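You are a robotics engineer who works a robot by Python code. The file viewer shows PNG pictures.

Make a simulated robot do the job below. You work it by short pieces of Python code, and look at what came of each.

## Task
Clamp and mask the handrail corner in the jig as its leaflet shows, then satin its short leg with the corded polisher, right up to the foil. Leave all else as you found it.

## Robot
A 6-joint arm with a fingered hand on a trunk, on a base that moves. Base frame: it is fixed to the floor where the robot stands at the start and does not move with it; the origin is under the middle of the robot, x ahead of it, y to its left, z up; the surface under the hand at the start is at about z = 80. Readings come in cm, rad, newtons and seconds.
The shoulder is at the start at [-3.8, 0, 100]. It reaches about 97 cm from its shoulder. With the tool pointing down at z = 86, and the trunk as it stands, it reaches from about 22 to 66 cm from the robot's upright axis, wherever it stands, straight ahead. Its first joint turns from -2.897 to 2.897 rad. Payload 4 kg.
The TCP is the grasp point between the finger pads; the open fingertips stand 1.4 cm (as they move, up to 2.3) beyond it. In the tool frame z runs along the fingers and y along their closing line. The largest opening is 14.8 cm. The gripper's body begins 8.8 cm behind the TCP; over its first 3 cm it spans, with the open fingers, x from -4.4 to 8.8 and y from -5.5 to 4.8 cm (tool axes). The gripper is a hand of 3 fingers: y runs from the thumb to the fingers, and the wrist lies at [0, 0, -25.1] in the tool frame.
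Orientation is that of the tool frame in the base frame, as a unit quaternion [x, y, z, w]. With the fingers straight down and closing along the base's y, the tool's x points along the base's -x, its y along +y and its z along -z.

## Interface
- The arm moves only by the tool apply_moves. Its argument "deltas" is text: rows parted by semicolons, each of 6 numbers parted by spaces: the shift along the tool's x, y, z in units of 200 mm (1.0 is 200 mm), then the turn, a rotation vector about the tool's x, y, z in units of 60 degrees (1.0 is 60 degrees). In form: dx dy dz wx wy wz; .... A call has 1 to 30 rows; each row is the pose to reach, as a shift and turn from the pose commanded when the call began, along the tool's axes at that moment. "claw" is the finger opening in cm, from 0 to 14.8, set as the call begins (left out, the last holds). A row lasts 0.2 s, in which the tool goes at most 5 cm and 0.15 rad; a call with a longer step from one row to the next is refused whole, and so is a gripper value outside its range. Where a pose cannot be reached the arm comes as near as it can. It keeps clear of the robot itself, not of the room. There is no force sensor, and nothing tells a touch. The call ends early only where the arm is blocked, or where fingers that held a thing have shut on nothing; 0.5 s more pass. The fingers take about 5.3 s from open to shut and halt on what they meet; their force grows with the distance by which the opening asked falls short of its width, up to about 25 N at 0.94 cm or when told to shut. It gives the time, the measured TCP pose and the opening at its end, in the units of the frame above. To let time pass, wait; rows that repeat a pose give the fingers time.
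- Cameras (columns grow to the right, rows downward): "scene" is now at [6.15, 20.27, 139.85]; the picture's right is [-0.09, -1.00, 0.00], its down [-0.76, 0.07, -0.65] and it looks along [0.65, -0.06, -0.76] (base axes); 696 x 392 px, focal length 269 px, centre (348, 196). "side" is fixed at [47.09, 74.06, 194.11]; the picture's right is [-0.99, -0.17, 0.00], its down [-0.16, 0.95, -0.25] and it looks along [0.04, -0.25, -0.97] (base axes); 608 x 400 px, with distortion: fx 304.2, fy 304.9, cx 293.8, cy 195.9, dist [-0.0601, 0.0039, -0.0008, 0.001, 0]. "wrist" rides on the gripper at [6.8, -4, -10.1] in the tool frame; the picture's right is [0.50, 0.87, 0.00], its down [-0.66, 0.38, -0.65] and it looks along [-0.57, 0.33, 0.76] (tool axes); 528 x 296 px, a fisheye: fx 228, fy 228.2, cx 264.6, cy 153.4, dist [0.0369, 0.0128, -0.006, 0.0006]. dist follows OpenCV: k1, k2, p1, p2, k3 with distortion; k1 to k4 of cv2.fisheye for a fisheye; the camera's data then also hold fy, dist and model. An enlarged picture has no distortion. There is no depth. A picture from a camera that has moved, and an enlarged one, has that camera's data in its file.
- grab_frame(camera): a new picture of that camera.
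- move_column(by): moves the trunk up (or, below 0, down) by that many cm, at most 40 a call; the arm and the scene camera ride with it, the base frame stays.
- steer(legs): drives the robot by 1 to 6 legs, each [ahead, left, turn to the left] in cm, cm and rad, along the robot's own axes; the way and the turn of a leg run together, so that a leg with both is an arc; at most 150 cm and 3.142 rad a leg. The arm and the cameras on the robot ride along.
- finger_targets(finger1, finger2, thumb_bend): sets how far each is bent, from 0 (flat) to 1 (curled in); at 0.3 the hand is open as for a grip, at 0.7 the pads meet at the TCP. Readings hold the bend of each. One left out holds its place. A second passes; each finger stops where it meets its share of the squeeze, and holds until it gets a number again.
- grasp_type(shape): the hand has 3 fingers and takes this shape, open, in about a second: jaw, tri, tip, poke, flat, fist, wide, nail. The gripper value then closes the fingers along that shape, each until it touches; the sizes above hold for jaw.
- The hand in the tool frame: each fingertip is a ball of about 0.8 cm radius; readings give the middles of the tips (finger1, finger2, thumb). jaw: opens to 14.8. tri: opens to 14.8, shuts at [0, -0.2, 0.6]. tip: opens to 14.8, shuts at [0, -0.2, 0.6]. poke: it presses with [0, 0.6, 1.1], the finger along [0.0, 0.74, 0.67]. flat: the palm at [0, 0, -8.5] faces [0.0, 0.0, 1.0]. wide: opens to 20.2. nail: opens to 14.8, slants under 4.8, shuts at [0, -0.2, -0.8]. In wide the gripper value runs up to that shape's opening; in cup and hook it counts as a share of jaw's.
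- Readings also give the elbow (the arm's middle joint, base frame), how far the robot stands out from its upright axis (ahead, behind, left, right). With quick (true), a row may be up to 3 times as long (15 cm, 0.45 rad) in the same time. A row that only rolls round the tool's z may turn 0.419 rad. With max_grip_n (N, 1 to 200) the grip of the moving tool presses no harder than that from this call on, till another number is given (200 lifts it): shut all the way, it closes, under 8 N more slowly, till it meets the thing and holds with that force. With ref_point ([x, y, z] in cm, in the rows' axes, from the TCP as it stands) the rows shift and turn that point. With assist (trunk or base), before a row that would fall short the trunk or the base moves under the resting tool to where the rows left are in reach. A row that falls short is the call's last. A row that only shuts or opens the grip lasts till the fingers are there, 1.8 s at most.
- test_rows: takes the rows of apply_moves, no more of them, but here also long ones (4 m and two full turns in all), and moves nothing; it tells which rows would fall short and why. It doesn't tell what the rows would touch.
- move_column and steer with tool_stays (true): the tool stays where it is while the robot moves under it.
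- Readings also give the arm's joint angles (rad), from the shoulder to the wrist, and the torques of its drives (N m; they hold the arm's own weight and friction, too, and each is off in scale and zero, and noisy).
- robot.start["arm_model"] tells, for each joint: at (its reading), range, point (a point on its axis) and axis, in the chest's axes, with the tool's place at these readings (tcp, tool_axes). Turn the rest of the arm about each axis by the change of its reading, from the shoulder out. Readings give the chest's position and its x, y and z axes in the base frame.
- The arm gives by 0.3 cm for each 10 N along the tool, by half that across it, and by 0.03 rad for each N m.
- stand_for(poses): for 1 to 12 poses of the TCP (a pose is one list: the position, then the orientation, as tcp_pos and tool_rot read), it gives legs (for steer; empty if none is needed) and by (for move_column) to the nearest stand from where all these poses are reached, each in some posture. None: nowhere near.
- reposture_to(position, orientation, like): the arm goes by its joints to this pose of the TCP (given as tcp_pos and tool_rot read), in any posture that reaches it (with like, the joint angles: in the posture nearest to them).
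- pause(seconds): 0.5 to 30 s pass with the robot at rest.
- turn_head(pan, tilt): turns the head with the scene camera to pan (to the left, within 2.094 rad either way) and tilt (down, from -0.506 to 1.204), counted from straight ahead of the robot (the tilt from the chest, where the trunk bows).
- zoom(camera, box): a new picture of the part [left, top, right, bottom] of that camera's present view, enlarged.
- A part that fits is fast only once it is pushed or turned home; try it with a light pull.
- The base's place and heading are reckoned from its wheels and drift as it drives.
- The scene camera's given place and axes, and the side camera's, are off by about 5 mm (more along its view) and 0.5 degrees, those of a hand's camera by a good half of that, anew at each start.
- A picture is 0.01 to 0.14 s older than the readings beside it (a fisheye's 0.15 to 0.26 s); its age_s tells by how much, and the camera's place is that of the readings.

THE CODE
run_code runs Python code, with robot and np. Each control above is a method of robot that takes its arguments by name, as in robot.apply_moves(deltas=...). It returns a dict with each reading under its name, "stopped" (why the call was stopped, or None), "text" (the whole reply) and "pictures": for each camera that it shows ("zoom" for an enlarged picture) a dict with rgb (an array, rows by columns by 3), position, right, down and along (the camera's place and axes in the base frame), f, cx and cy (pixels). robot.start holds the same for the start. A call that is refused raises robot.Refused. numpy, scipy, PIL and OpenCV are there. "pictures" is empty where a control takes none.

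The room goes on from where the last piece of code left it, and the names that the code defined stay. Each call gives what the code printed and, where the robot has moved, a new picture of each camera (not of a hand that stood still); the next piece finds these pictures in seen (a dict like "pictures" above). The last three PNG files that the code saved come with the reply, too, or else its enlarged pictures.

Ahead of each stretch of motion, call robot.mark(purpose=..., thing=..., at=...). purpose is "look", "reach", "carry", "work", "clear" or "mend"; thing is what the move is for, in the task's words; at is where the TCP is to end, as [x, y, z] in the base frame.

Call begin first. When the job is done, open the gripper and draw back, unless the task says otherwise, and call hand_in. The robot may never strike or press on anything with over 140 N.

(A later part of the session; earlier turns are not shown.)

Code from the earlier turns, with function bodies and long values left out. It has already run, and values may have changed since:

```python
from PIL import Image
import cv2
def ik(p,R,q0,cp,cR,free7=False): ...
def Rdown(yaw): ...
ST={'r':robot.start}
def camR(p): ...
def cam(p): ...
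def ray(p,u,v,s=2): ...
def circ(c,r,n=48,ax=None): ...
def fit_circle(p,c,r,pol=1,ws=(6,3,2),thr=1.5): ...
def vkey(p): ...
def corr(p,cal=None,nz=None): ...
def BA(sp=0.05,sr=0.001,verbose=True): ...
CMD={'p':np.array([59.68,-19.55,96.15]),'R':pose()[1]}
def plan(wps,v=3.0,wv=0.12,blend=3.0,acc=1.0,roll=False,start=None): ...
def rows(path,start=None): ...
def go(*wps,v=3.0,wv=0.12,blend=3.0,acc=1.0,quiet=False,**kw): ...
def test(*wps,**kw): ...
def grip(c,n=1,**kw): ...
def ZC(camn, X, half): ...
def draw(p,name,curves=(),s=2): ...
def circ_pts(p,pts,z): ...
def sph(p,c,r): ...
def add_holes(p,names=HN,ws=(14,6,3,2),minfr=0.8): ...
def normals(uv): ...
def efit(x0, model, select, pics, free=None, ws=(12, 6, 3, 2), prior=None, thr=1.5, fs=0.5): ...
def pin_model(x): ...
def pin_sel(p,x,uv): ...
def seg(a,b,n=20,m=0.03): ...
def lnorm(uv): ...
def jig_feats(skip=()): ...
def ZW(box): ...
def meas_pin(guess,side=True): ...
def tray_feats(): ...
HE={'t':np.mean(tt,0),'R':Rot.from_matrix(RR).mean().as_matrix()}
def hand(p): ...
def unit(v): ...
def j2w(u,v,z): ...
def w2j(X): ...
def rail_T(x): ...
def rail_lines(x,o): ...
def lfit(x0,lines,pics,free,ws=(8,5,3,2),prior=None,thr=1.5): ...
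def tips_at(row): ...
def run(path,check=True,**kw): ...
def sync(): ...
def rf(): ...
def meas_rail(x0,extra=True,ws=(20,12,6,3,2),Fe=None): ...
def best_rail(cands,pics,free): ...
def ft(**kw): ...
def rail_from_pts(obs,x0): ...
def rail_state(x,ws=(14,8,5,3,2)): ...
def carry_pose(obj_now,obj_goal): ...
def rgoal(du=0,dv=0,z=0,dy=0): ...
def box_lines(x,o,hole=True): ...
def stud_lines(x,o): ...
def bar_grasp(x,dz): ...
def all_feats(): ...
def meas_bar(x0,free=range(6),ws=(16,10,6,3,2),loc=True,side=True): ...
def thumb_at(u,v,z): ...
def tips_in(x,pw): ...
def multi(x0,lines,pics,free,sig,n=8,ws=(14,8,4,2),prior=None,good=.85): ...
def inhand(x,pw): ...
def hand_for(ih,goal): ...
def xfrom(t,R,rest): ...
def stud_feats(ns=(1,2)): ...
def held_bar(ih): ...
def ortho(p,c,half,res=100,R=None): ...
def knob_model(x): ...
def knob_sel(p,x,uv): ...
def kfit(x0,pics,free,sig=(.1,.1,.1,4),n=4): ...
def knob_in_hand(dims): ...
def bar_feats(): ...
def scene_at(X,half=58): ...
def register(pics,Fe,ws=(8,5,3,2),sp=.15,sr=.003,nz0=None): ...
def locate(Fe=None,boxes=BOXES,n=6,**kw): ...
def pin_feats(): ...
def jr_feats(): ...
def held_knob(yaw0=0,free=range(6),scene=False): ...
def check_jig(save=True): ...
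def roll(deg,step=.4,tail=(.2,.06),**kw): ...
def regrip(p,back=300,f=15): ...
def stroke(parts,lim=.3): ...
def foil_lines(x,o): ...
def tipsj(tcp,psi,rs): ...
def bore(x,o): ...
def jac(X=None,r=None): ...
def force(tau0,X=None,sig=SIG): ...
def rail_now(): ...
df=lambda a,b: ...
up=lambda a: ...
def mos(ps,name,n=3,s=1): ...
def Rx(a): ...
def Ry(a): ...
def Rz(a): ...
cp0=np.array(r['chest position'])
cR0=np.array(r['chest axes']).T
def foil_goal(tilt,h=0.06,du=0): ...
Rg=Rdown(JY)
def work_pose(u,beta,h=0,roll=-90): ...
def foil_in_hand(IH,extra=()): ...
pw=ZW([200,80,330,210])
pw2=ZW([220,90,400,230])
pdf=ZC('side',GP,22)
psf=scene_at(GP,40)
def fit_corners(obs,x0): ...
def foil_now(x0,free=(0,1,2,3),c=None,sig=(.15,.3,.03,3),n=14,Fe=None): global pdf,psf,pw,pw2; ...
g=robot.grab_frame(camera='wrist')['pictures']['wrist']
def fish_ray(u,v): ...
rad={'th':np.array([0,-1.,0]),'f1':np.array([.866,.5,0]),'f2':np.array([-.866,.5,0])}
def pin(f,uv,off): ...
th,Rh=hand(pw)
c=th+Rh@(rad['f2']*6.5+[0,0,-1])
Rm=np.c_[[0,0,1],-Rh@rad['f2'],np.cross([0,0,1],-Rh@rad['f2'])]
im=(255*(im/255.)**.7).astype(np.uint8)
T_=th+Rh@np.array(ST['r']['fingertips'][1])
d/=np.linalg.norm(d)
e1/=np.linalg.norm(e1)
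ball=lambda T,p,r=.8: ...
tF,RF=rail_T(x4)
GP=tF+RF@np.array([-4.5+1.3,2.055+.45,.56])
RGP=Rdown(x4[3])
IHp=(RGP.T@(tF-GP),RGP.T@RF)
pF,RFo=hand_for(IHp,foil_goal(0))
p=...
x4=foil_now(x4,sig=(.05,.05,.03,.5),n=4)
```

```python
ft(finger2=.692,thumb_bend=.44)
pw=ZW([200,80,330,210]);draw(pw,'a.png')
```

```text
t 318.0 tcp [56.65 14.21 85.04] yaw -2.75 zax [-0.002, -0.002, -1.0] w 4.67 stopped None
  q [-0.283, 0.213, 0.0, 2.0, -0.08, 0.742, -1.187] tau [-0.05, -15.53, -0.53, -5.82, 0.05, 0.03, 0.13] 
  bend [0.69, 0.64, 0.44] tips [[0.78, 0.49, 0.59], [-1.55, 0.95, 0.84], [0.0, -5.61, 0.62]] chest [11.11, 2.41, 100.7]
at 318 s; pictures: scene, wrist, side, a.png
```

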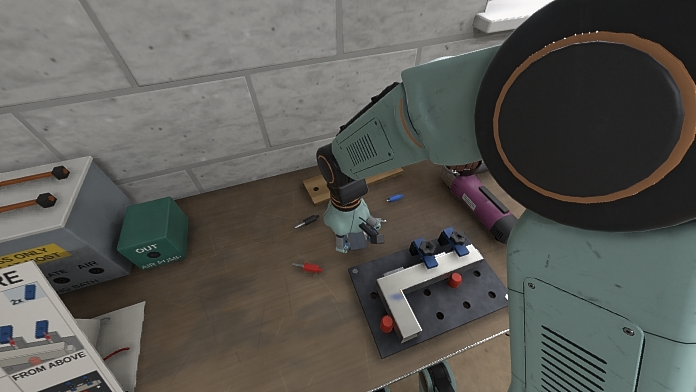

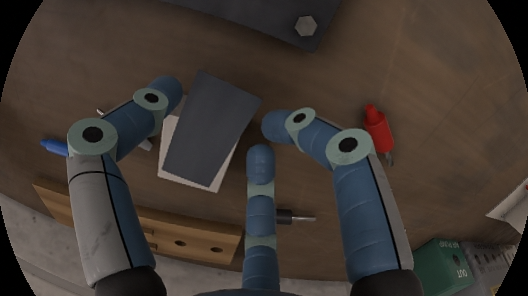

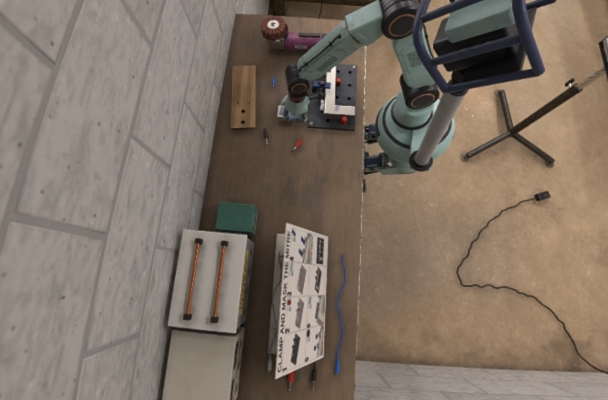

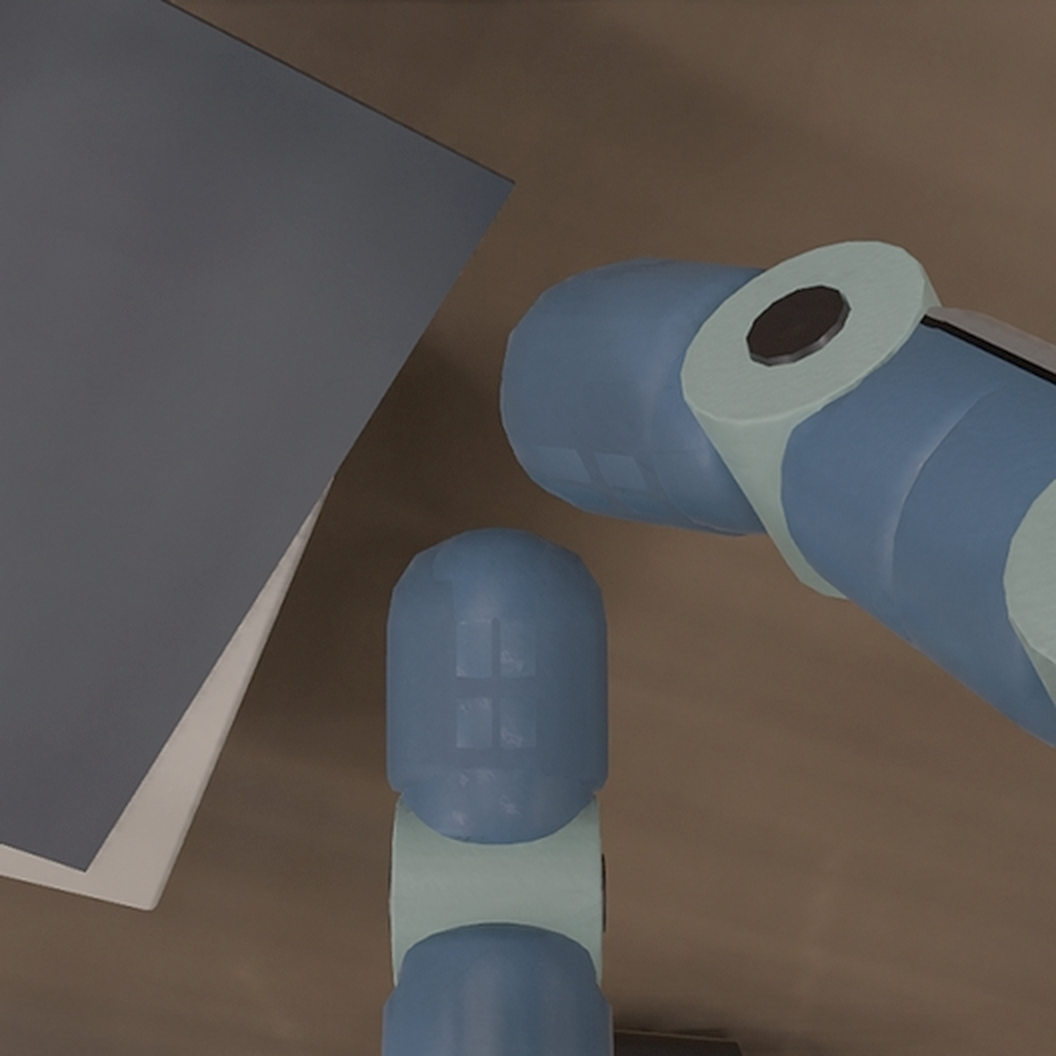

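```python
tF,RF=rail_T(x4)
P=CMD['p']+RF@np.array([-.05,-.23,-1.17])
robot.mark(purpose='reach',thing='foil',at=P.tolist())
go((P+RF@np.array([0,.05,.5]),None),(P,None),v=.25,acc=.2,blend=.2)
def foil_now(x0,free=(0,1,2,3),c=None,sig=(.15,.3,.03,3),n=14,Fe=None):
    global pw,pw2,pdf,psf
    c=np.array(x0[:3]) if c is None else c
    pics=locate(jr_feats() if Fe is None else Fe);print('hand-cmd',hand(pics[0])[0]-CMD['p'])
    pw=ZW([125,55,300,205]);pdf=ZC('side',c,22);psf=scene_at(c,40)
    x,q=multi(x0,foil_lines,[pw,pdf,psf],list(free),list(sig),n=n);print(x,x[4:6]*57.3,q)
    tips_in(x,pw);draw(pw,'a.png',foil_lines(x,None));draw(pdf,'b.png',foil_lines(x,None));draw(psf,'c.png',foil_lines(x,None));return x
x4[2]=83.07
x5=foil_now(x4,sig=(.05,.05,.03,.5),n=4,Fe=jr_feats()+[('l',L,0) for L in foil_lines(x4,None)])
```

```text
t 319.6 tcp [56.61 13.98 83.73] yaw -2.75 zax [-0.002, -0.002, -1.0] w 4.67 stopped None
  q [-0.278, 0.232, 0.0, 2.011, -0.08, 0.712, -1.189] tau [-0.38, -15.7, -0.56, -5.63, 0.03, -0.04, 0.15] 
  bend [0.69, 0.68, 0.44] tips [[0.78, 0.49, 0.59], [-0.92, 0.47, 0.67], [0.0, -5.61, 0.62]] chest [11.11, 2.41, 100.7]
  meas-cmd [ 0.19  0.09 -0.02] [-0.002, 0.002, -0.0037]
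locate [0.1058, 0.121, 0.03, 0.0017, 0.0002, -0.0013] 496 0.89
hand-cmd [0.17 0.2  0.09]
[59.55 11.38 83.05 -2.73  0.    0.    8.99  4.11] [0. 0.] (318, 0.75)
tips in part [[-3.86, 3.05, 0.2], [-2.16, 3.03, 0.11], [-3.09, -3.05, 0.15]]
at 320 s; pictures: scene, wrist, side, a.png, b.png, c.png
```

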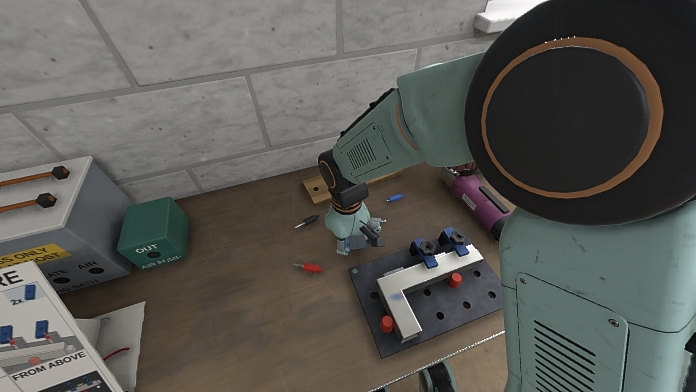

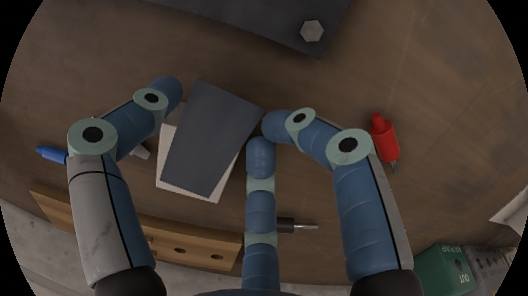

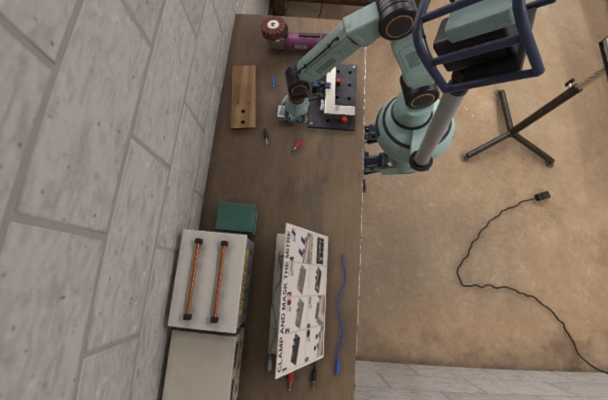

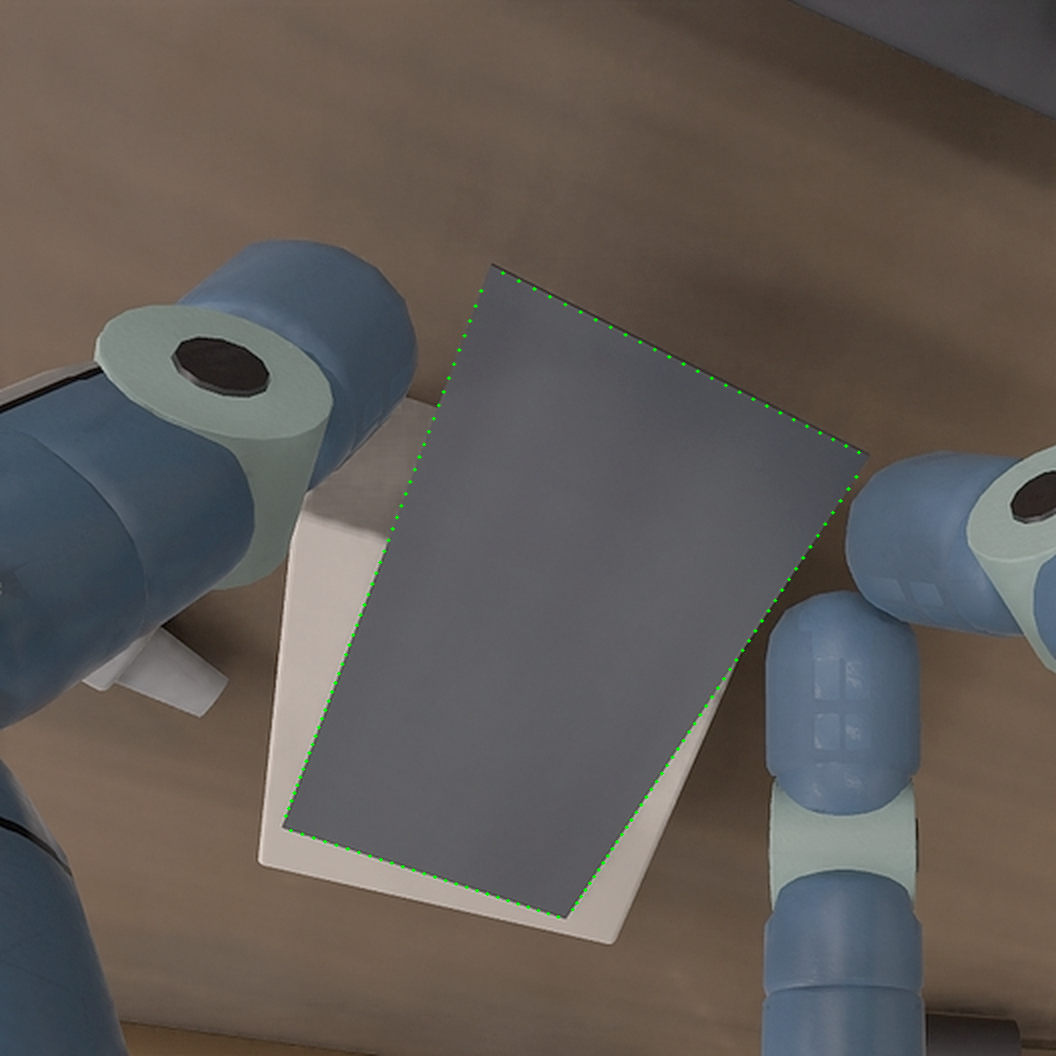

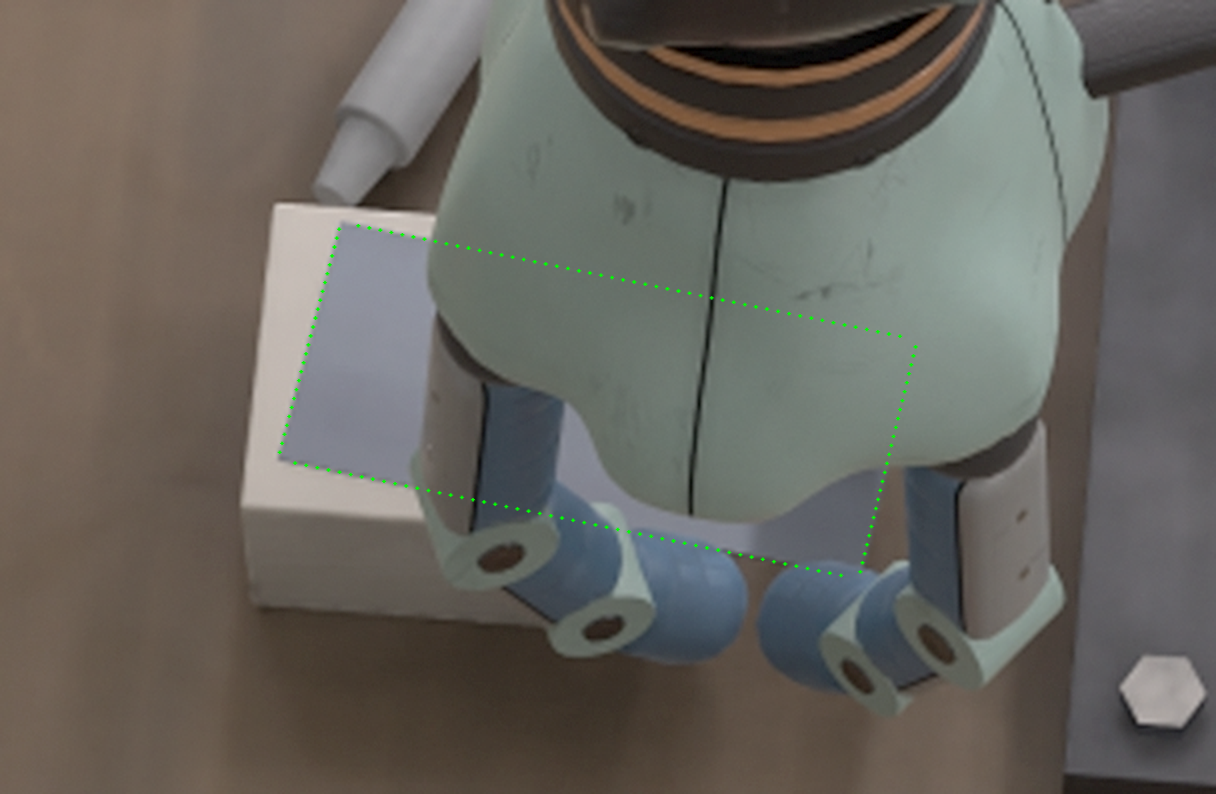

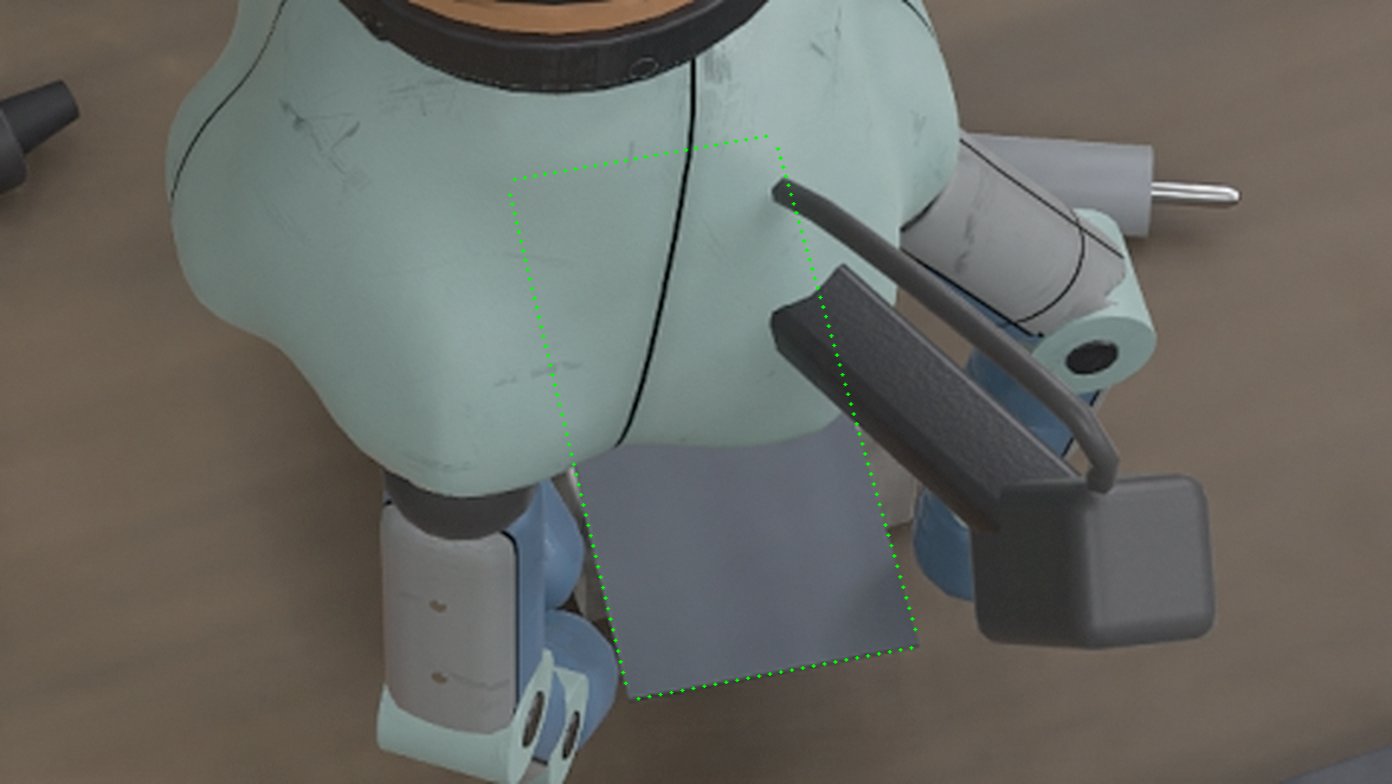

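```python
P=CMD['p']+RF@np.array([-.1,-.17,-.16])
go((P,None),v=.25,acc=.2)
ft(thumb_bend=.56)
FeF=jr_feats()
x5=foil_now(x5,free=range(6),sig=(.05,.05,.03,.5),n=4,Fe=FeF)
```

```text
t 320.5 tcp [56.34 13.71 83.52] yaw -2.64 zax [-0.002, -0.002, -1.0] w 4.67 stopped None
  q [-0.272, 0.232, 0.0, 2.019, -0.08, 0.703, -1.194] tau [-0.04, -15.52, -0.52, -5.78, 0.11, 0.02, 0.09] 
  bend [0.69, 0.68, 0.44] tips [[0.78, 0.49, 0.59], [-0.92, 0.47, 0.67], [0.0, -5.61, 0.62]] chest [11.11, 2.41, 100.7]
  meas-cmd [ 0.03 -0.01 -0.07] [-0.002, 0.002, -0.0017]
t 321.7 tcp [56.34 13.72 83.53] yaw -2.75 zax [-0.002, -0.002, -1.0] w 3.89 stopped None
  q [-0.272, 0.232, 0.0, 2.018, -0.08, 0.703, -1.194] tau [-0.3, -15.48, -0.44, -5.87, 0.07, 0.02, 0.13] 
  bend [0.68, 0.68, 0.49] tips [[0.9, 0.62, 0.62], [-0.89, 0.6, 0.61], [-0.07, -4.73, 0.58]] chest [11.11, 2.41, 100.7]
locate [0.0616, 0.1131, -0.077, 0.0019, -0.0002, -0.0015] 169 0.67
hand-cmd [ 0.15  0.14 -0.09]
[59.54 11.62 83.07 -2.02  0.   -0.01  8.99  4.11] [ 0.13 -0.79] (284, 0.73)
tips in part [[-4.05, 2.77, -0.15], [-2.26, 2.72, -0.16], [-3.15, -2.6, -0.11]]
at 322 s; pictures: scene, wrist, side, a.png, b.png, c.png
```

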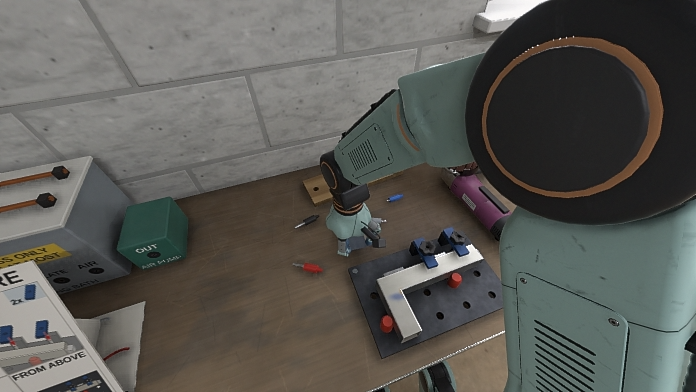

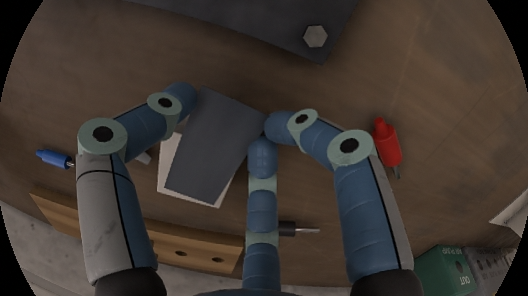

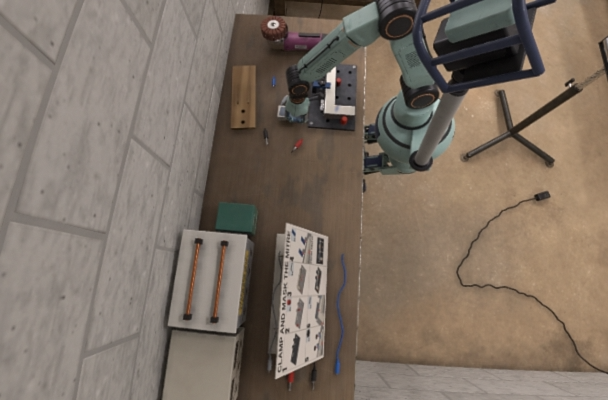

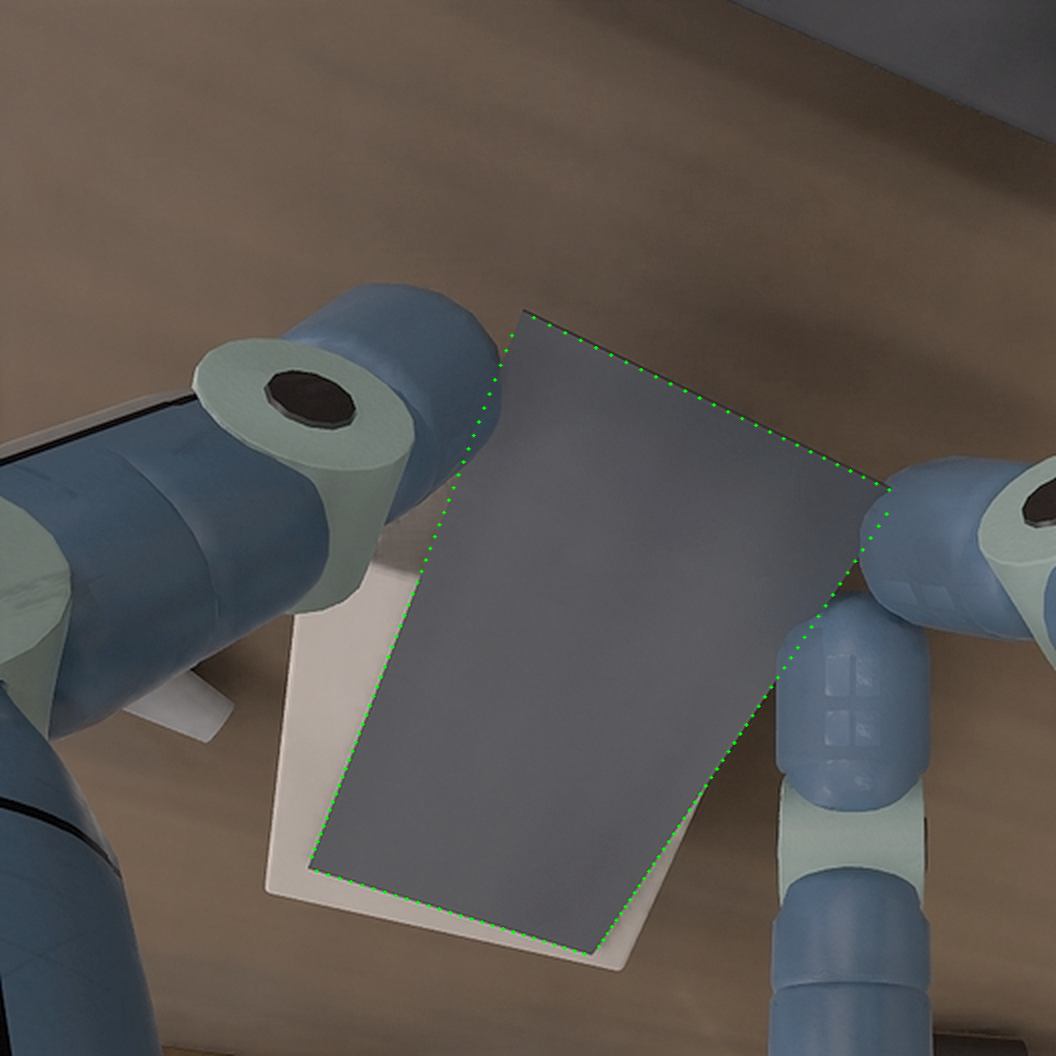

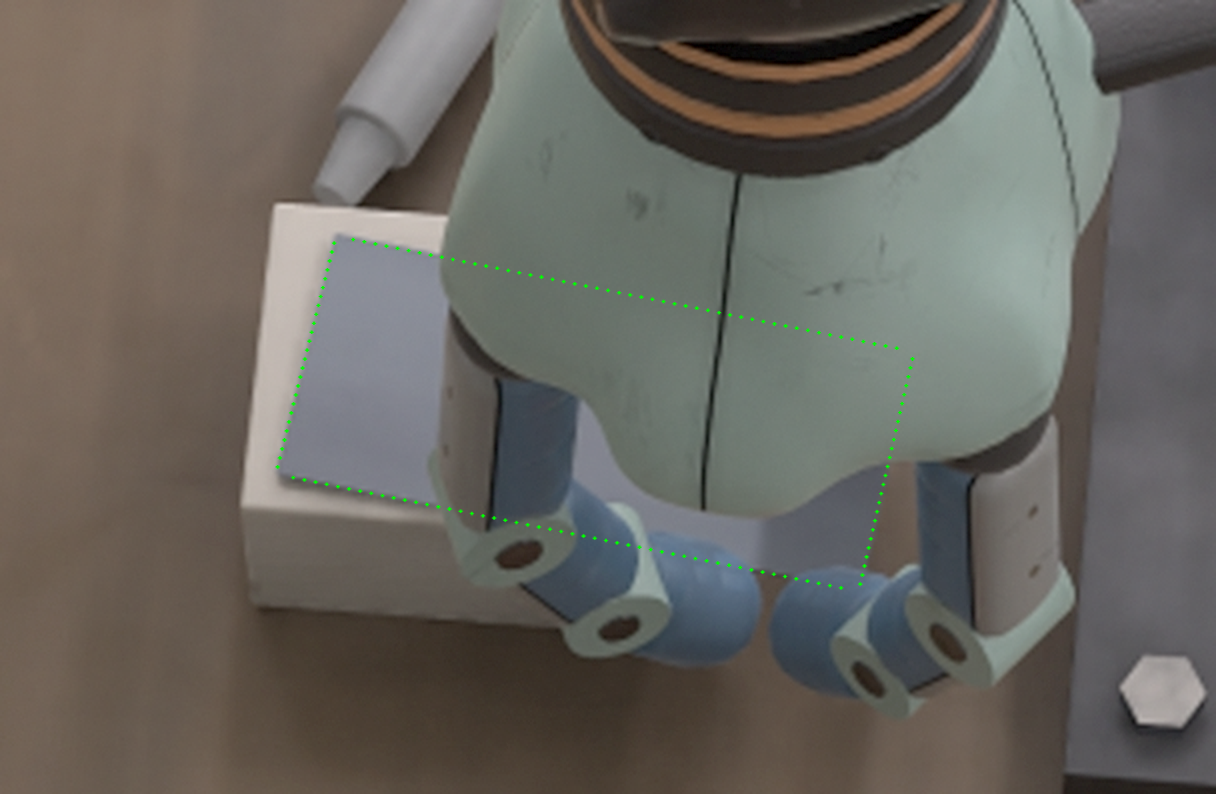

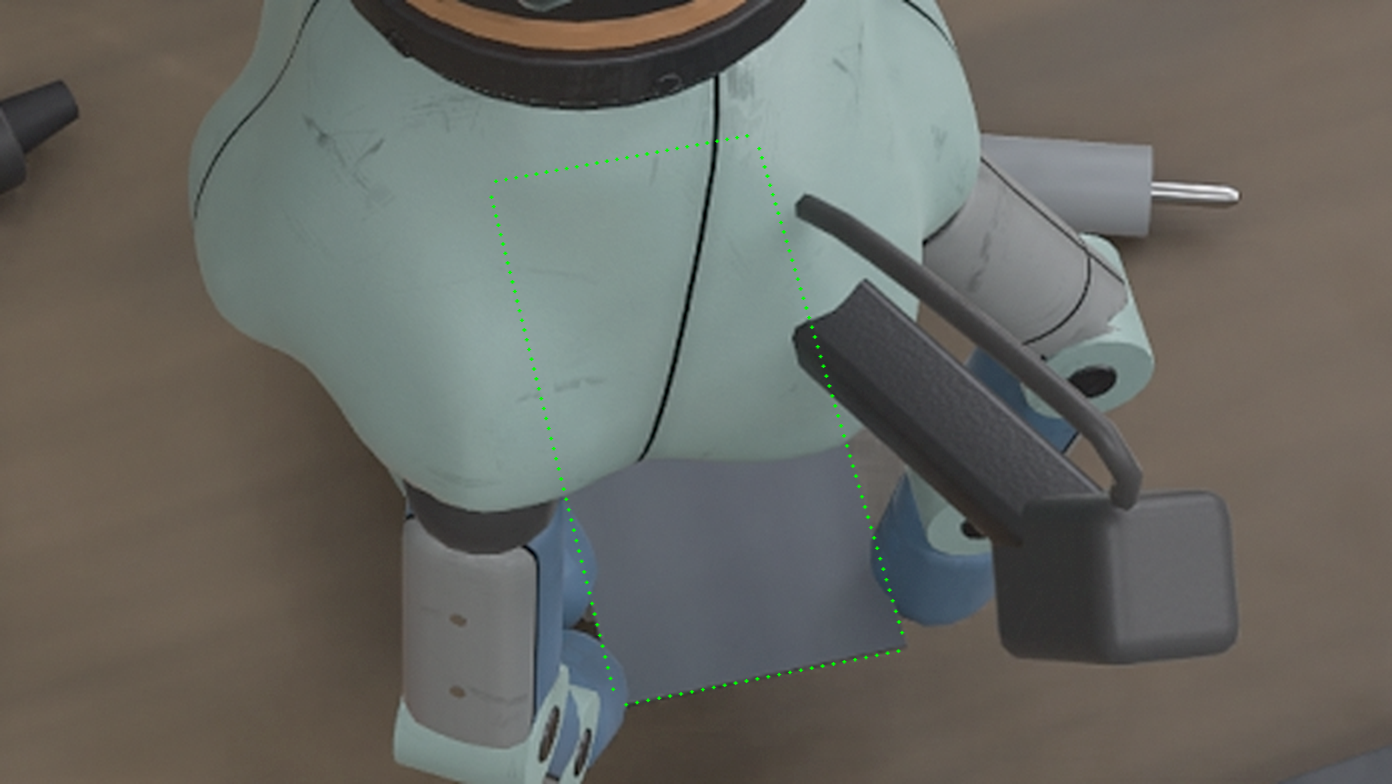

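```python
IHF=inhand(x5,pw);pwF=pw;pF,RFo=hand_for(IHF,foil_goal(0))
robot.mark(purpose='carry',thing='foil',at=pF.tolist())
go((CMD['p']+[0,0,1.5],None),v=.5,acc=.25)
pw=ZW([125,55,300,205]);draw(pw,'a.png');Image.fromarray(df(pw,pwF)).save('b.png')
```

```text
t 323.0 tcp [56.53 13.79 85.21] yaw -2.64 zax [-0.0, -0.002, -1.0] w 3.35 stopped None
  q [-0.276, 0.204, 0.0, 2.007, -0.077, 0.744, -1.196] tau [0.16, -15.09, -0.41, -6.08, 0.11, 0.06, 0.07] 
  bend [0.69, 0.7, 0.51] tips [[0.87, 0.5, 0.57], [-0.81, 0.38, 0.54], [0.02, -4.31, 0.47]] chest [11.11, 2.41, 100.7]
  meas-cmd [0.22 0.07 0.12] [-0.002, 0.0, -0.0017]
at 323 s; pictures: scene, wrist, side, a.png, b.png
```

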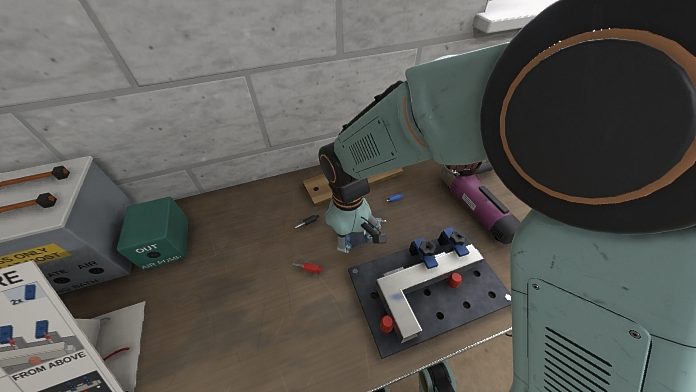

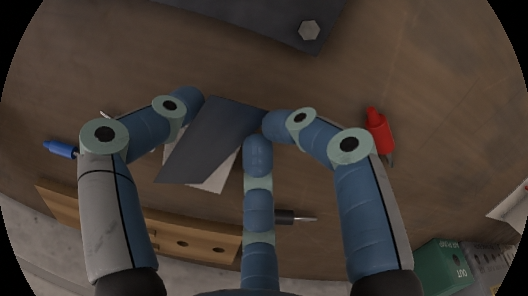

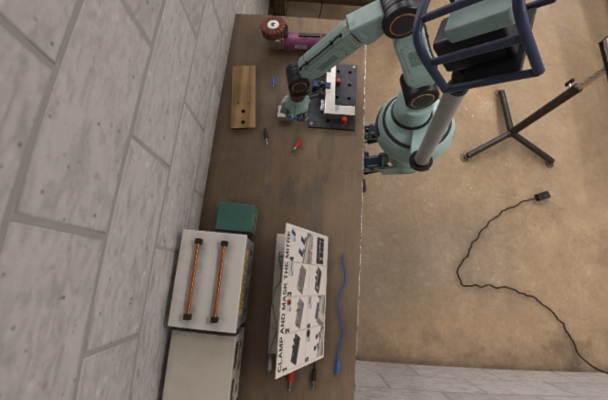

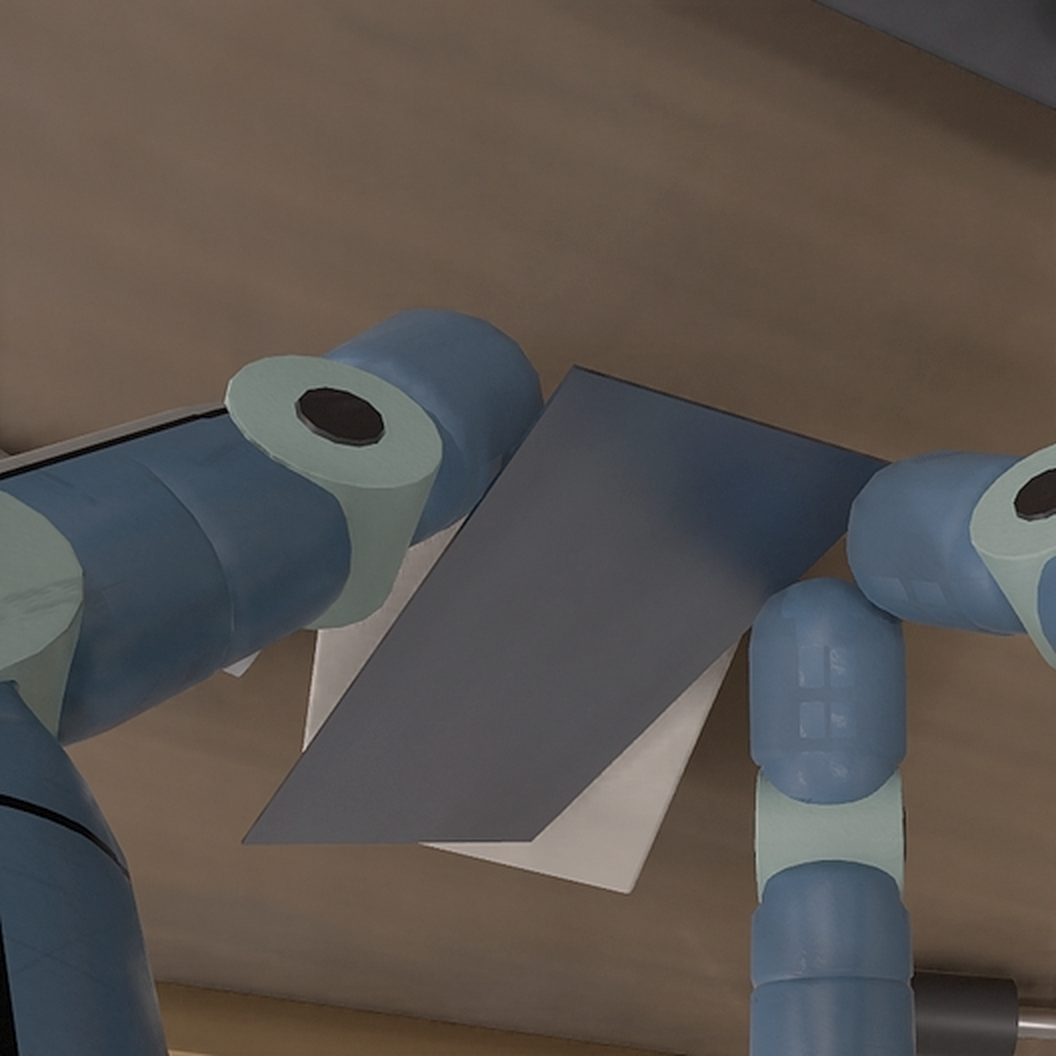

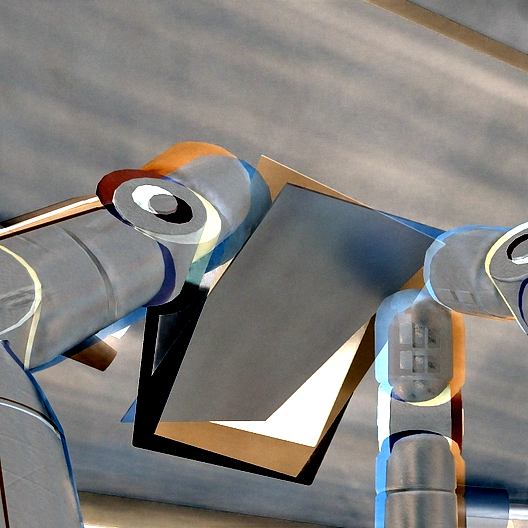

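```python
pics=locate(jr_feats());print('hand-cmd',hand(pics[0])[0]-CMD['p'])
pwa=pw;pw=ZW([125,55,300,205]);pdf=ZC('side',x5[:3],22);psf=scene_at(x5[:3],40)
x3,e=fit_corners([(pw,(-1,-1),(575,367)),(pw,(1,-1),(243,843)),(pw,(1,1),(533,840)),(pw,(-1,1),(913,473))],x5);print(x3,x3[4:6]*57.3,e)
x2,q=lfit(x3,foil_lines,[pw,pdf,psf],[0,1,2,3,4,5],ws=(10,6,4,2));print(x2,x2[4:6]*57.3,q)
for x in (x3,x2):
    t,R=rail_T(x);print([((t+R@[a*4.495,b*2.055,0]-tF)@RF).round(2).tolist() for a,b in((-1,1),(1,1),(1,-1),(-1,-1))]);tips_in(x,pw)
draw(pw,'a.png',foil_lines(x3,None));draw(pdf,'b.png',foil_lines(x3,None));draw(psf,'c.png',foil_lines(x3,None))
print([p.get('age_s') for p in (pwa,pw,pdf,psf)])
```

```text
locate [0.1903, 0.2101, -0.1826, 0.0017, 0.0008, -0.002] 179 0.7
hand-cmd [ 0.17  0.23 -0.14]
[ 59.19  11.37  84.46 -10.    -0.47   0.1    8.99   4.11] [-27.12   5.99] [ 0.    0.01 -0.01 -0.01  0.01  0.01 -0.   -0.01]
[ 59.25  11.35  84.4  -10.26  -0.47   0.09   8.99   4.11] [-26.98   5.12] (291, 0.6)
[[-4.58, 2.47, 0.95], [4.26, 1.12, 0.04], [3.89, -2.52, 1.91], [-4.95, -1.17, 2.82]]
tips in part [[-4.07, 2.32, 0.63], [-2.41, 2.35, 0.87], [-2.53, -1.91, -1.26]]
[[-4.51, 2.45, 0.82], [4.34, 1.09, 0.05], [3.94, -2.55, 1.91], [-4.91, -1.19, 2.69]]
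tips in part [[-4.15, 2.28, 0.73], [-2.48, 2.32, 0.95], [-2.6, -1.94, -1.17]]
[0.19, 0.19, 0.113, 0.014]
at 323 s; pictures: a.png, b.png, c.png
```

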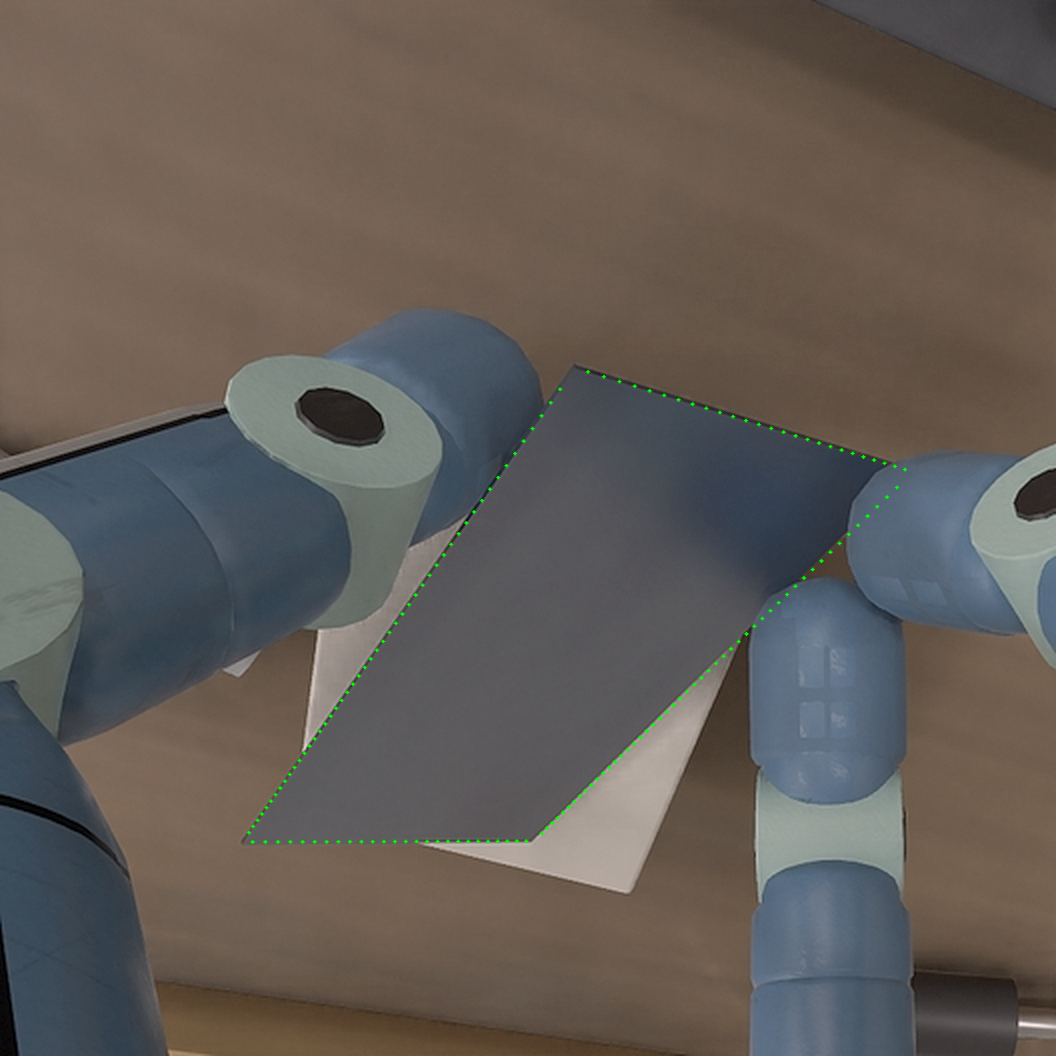

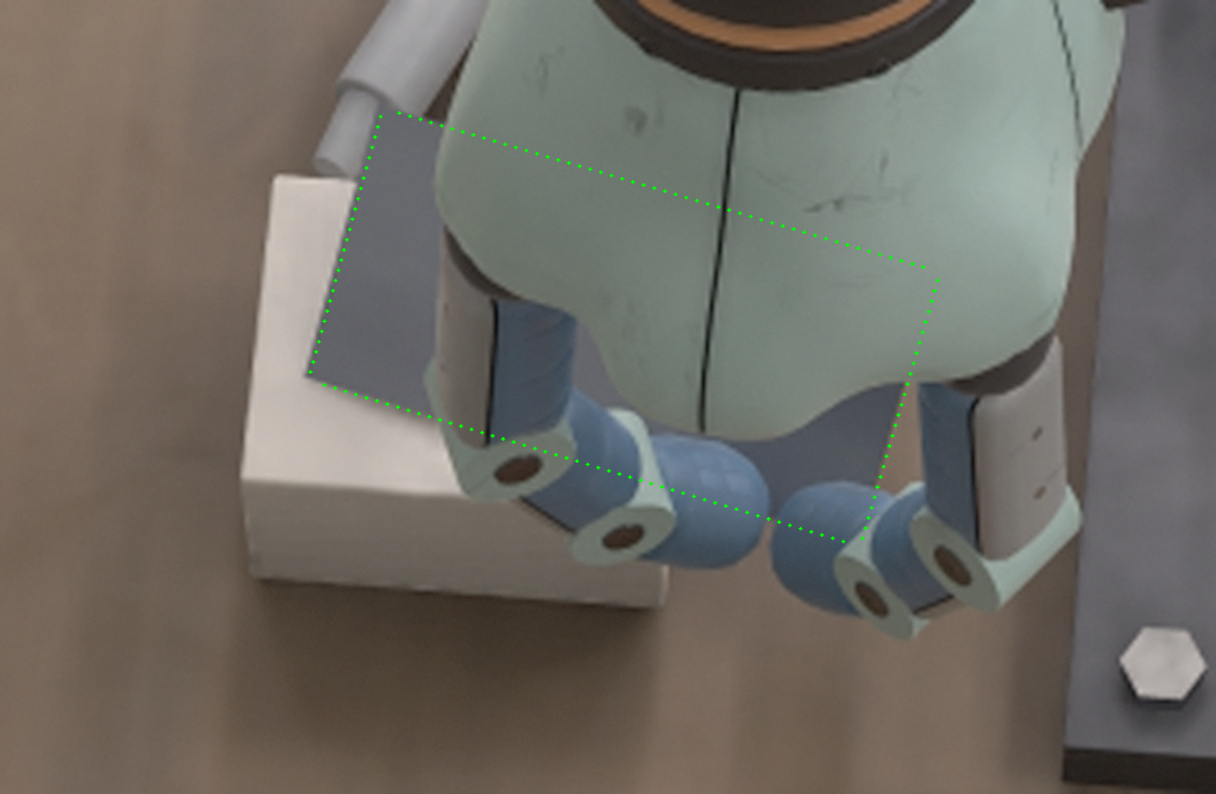

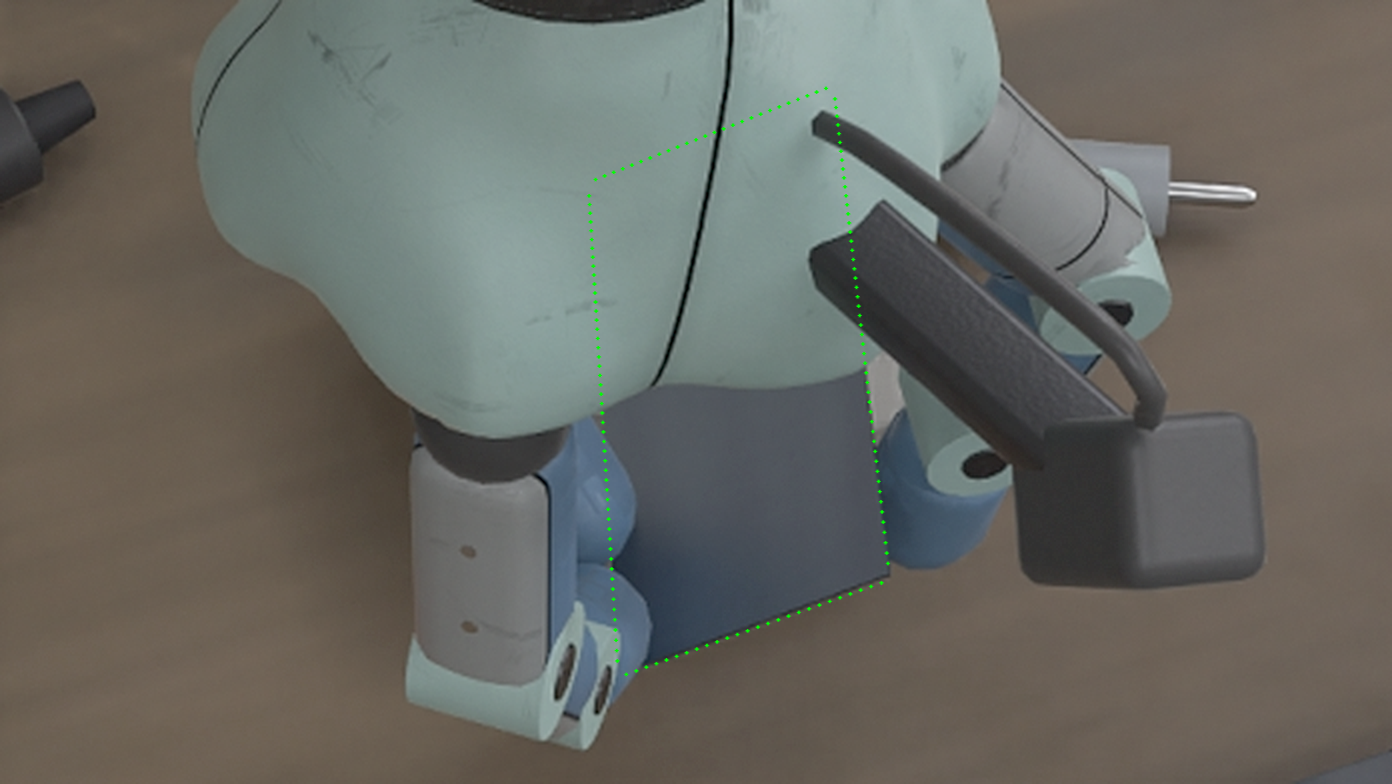

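```python
P=CMD['p']+[0.1,0,-.85]
robot.mark(purpose='mend',thing='foil',at=P.tolist())
go((P,None),v=.4,acc=.25)
ft(thumb_bend=.43)
x0=x2.copy();x0[2]=83.07;x0[4:6]=0;x0[1]-=.2
x6=foil_now(x0,sig=(.15,.25,.03,2),n=12)
```

```text
t 324.1 tcp [56.56 13.78 84.25] yaw -2.75 zax [-0.002, -0.002, -1.0] w 3.35 stopped None
  q [-0.274, 0.222, 0.0, 2.011, -0.079, 0.721, -1.194] tau [-0.77, -16.11, -0.57, -5.54, 0.0, -0.03, 0.15] 
  bend [0.69, 0.7, 0.51] tips [[0.87, 0.5, 0.57], [-0.81, 0.38, 0.54], [0.02, -4.31, 0.47]] chest [11.11, 2.41, 100.7]
  meas-cmd [0.15 0.06 0.01] [-0.002, 0.002, -0.0037]
t 325.4 tcp [56.55 13.78 84.26] yaw -2.75 zax [-0.002, -0.002, -1.0] w 4.62 stopped None
  q [-0.274, 0.222, 0.0, 2.012, -0.079, 0.721, -1.194] tau [-0.21, -15.57, -0.38, -5.71, 0.04, 0.02, 0.11] 
  bend [0.69, 0.7, 0.45] tips [[0.87, 0.5, 0.57], [-0.81, 0.38, 0.54], [-0.01, -5.59, 0.53]] chest [11.11, 2.41, 100.7]
locate [0.0805, 0.155, -0.0918, 0.002, -0.0004, -0.0002] 172 0.66
hand-cmd [ 0.11  0.18 -0.1 ]
[59.31 11.2  83.04 -9.84  0.    0.    8.99  4.11] [0. 0.] (295, 0.74)
tips in part [[-4.13, 2.57, 0.53], [-2.45, 2.66, 0.56], [-2.5, -3.36, 0.56]]
at 325 s; pictures: scene, wrist, side, a.png, b.png, c.png
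```

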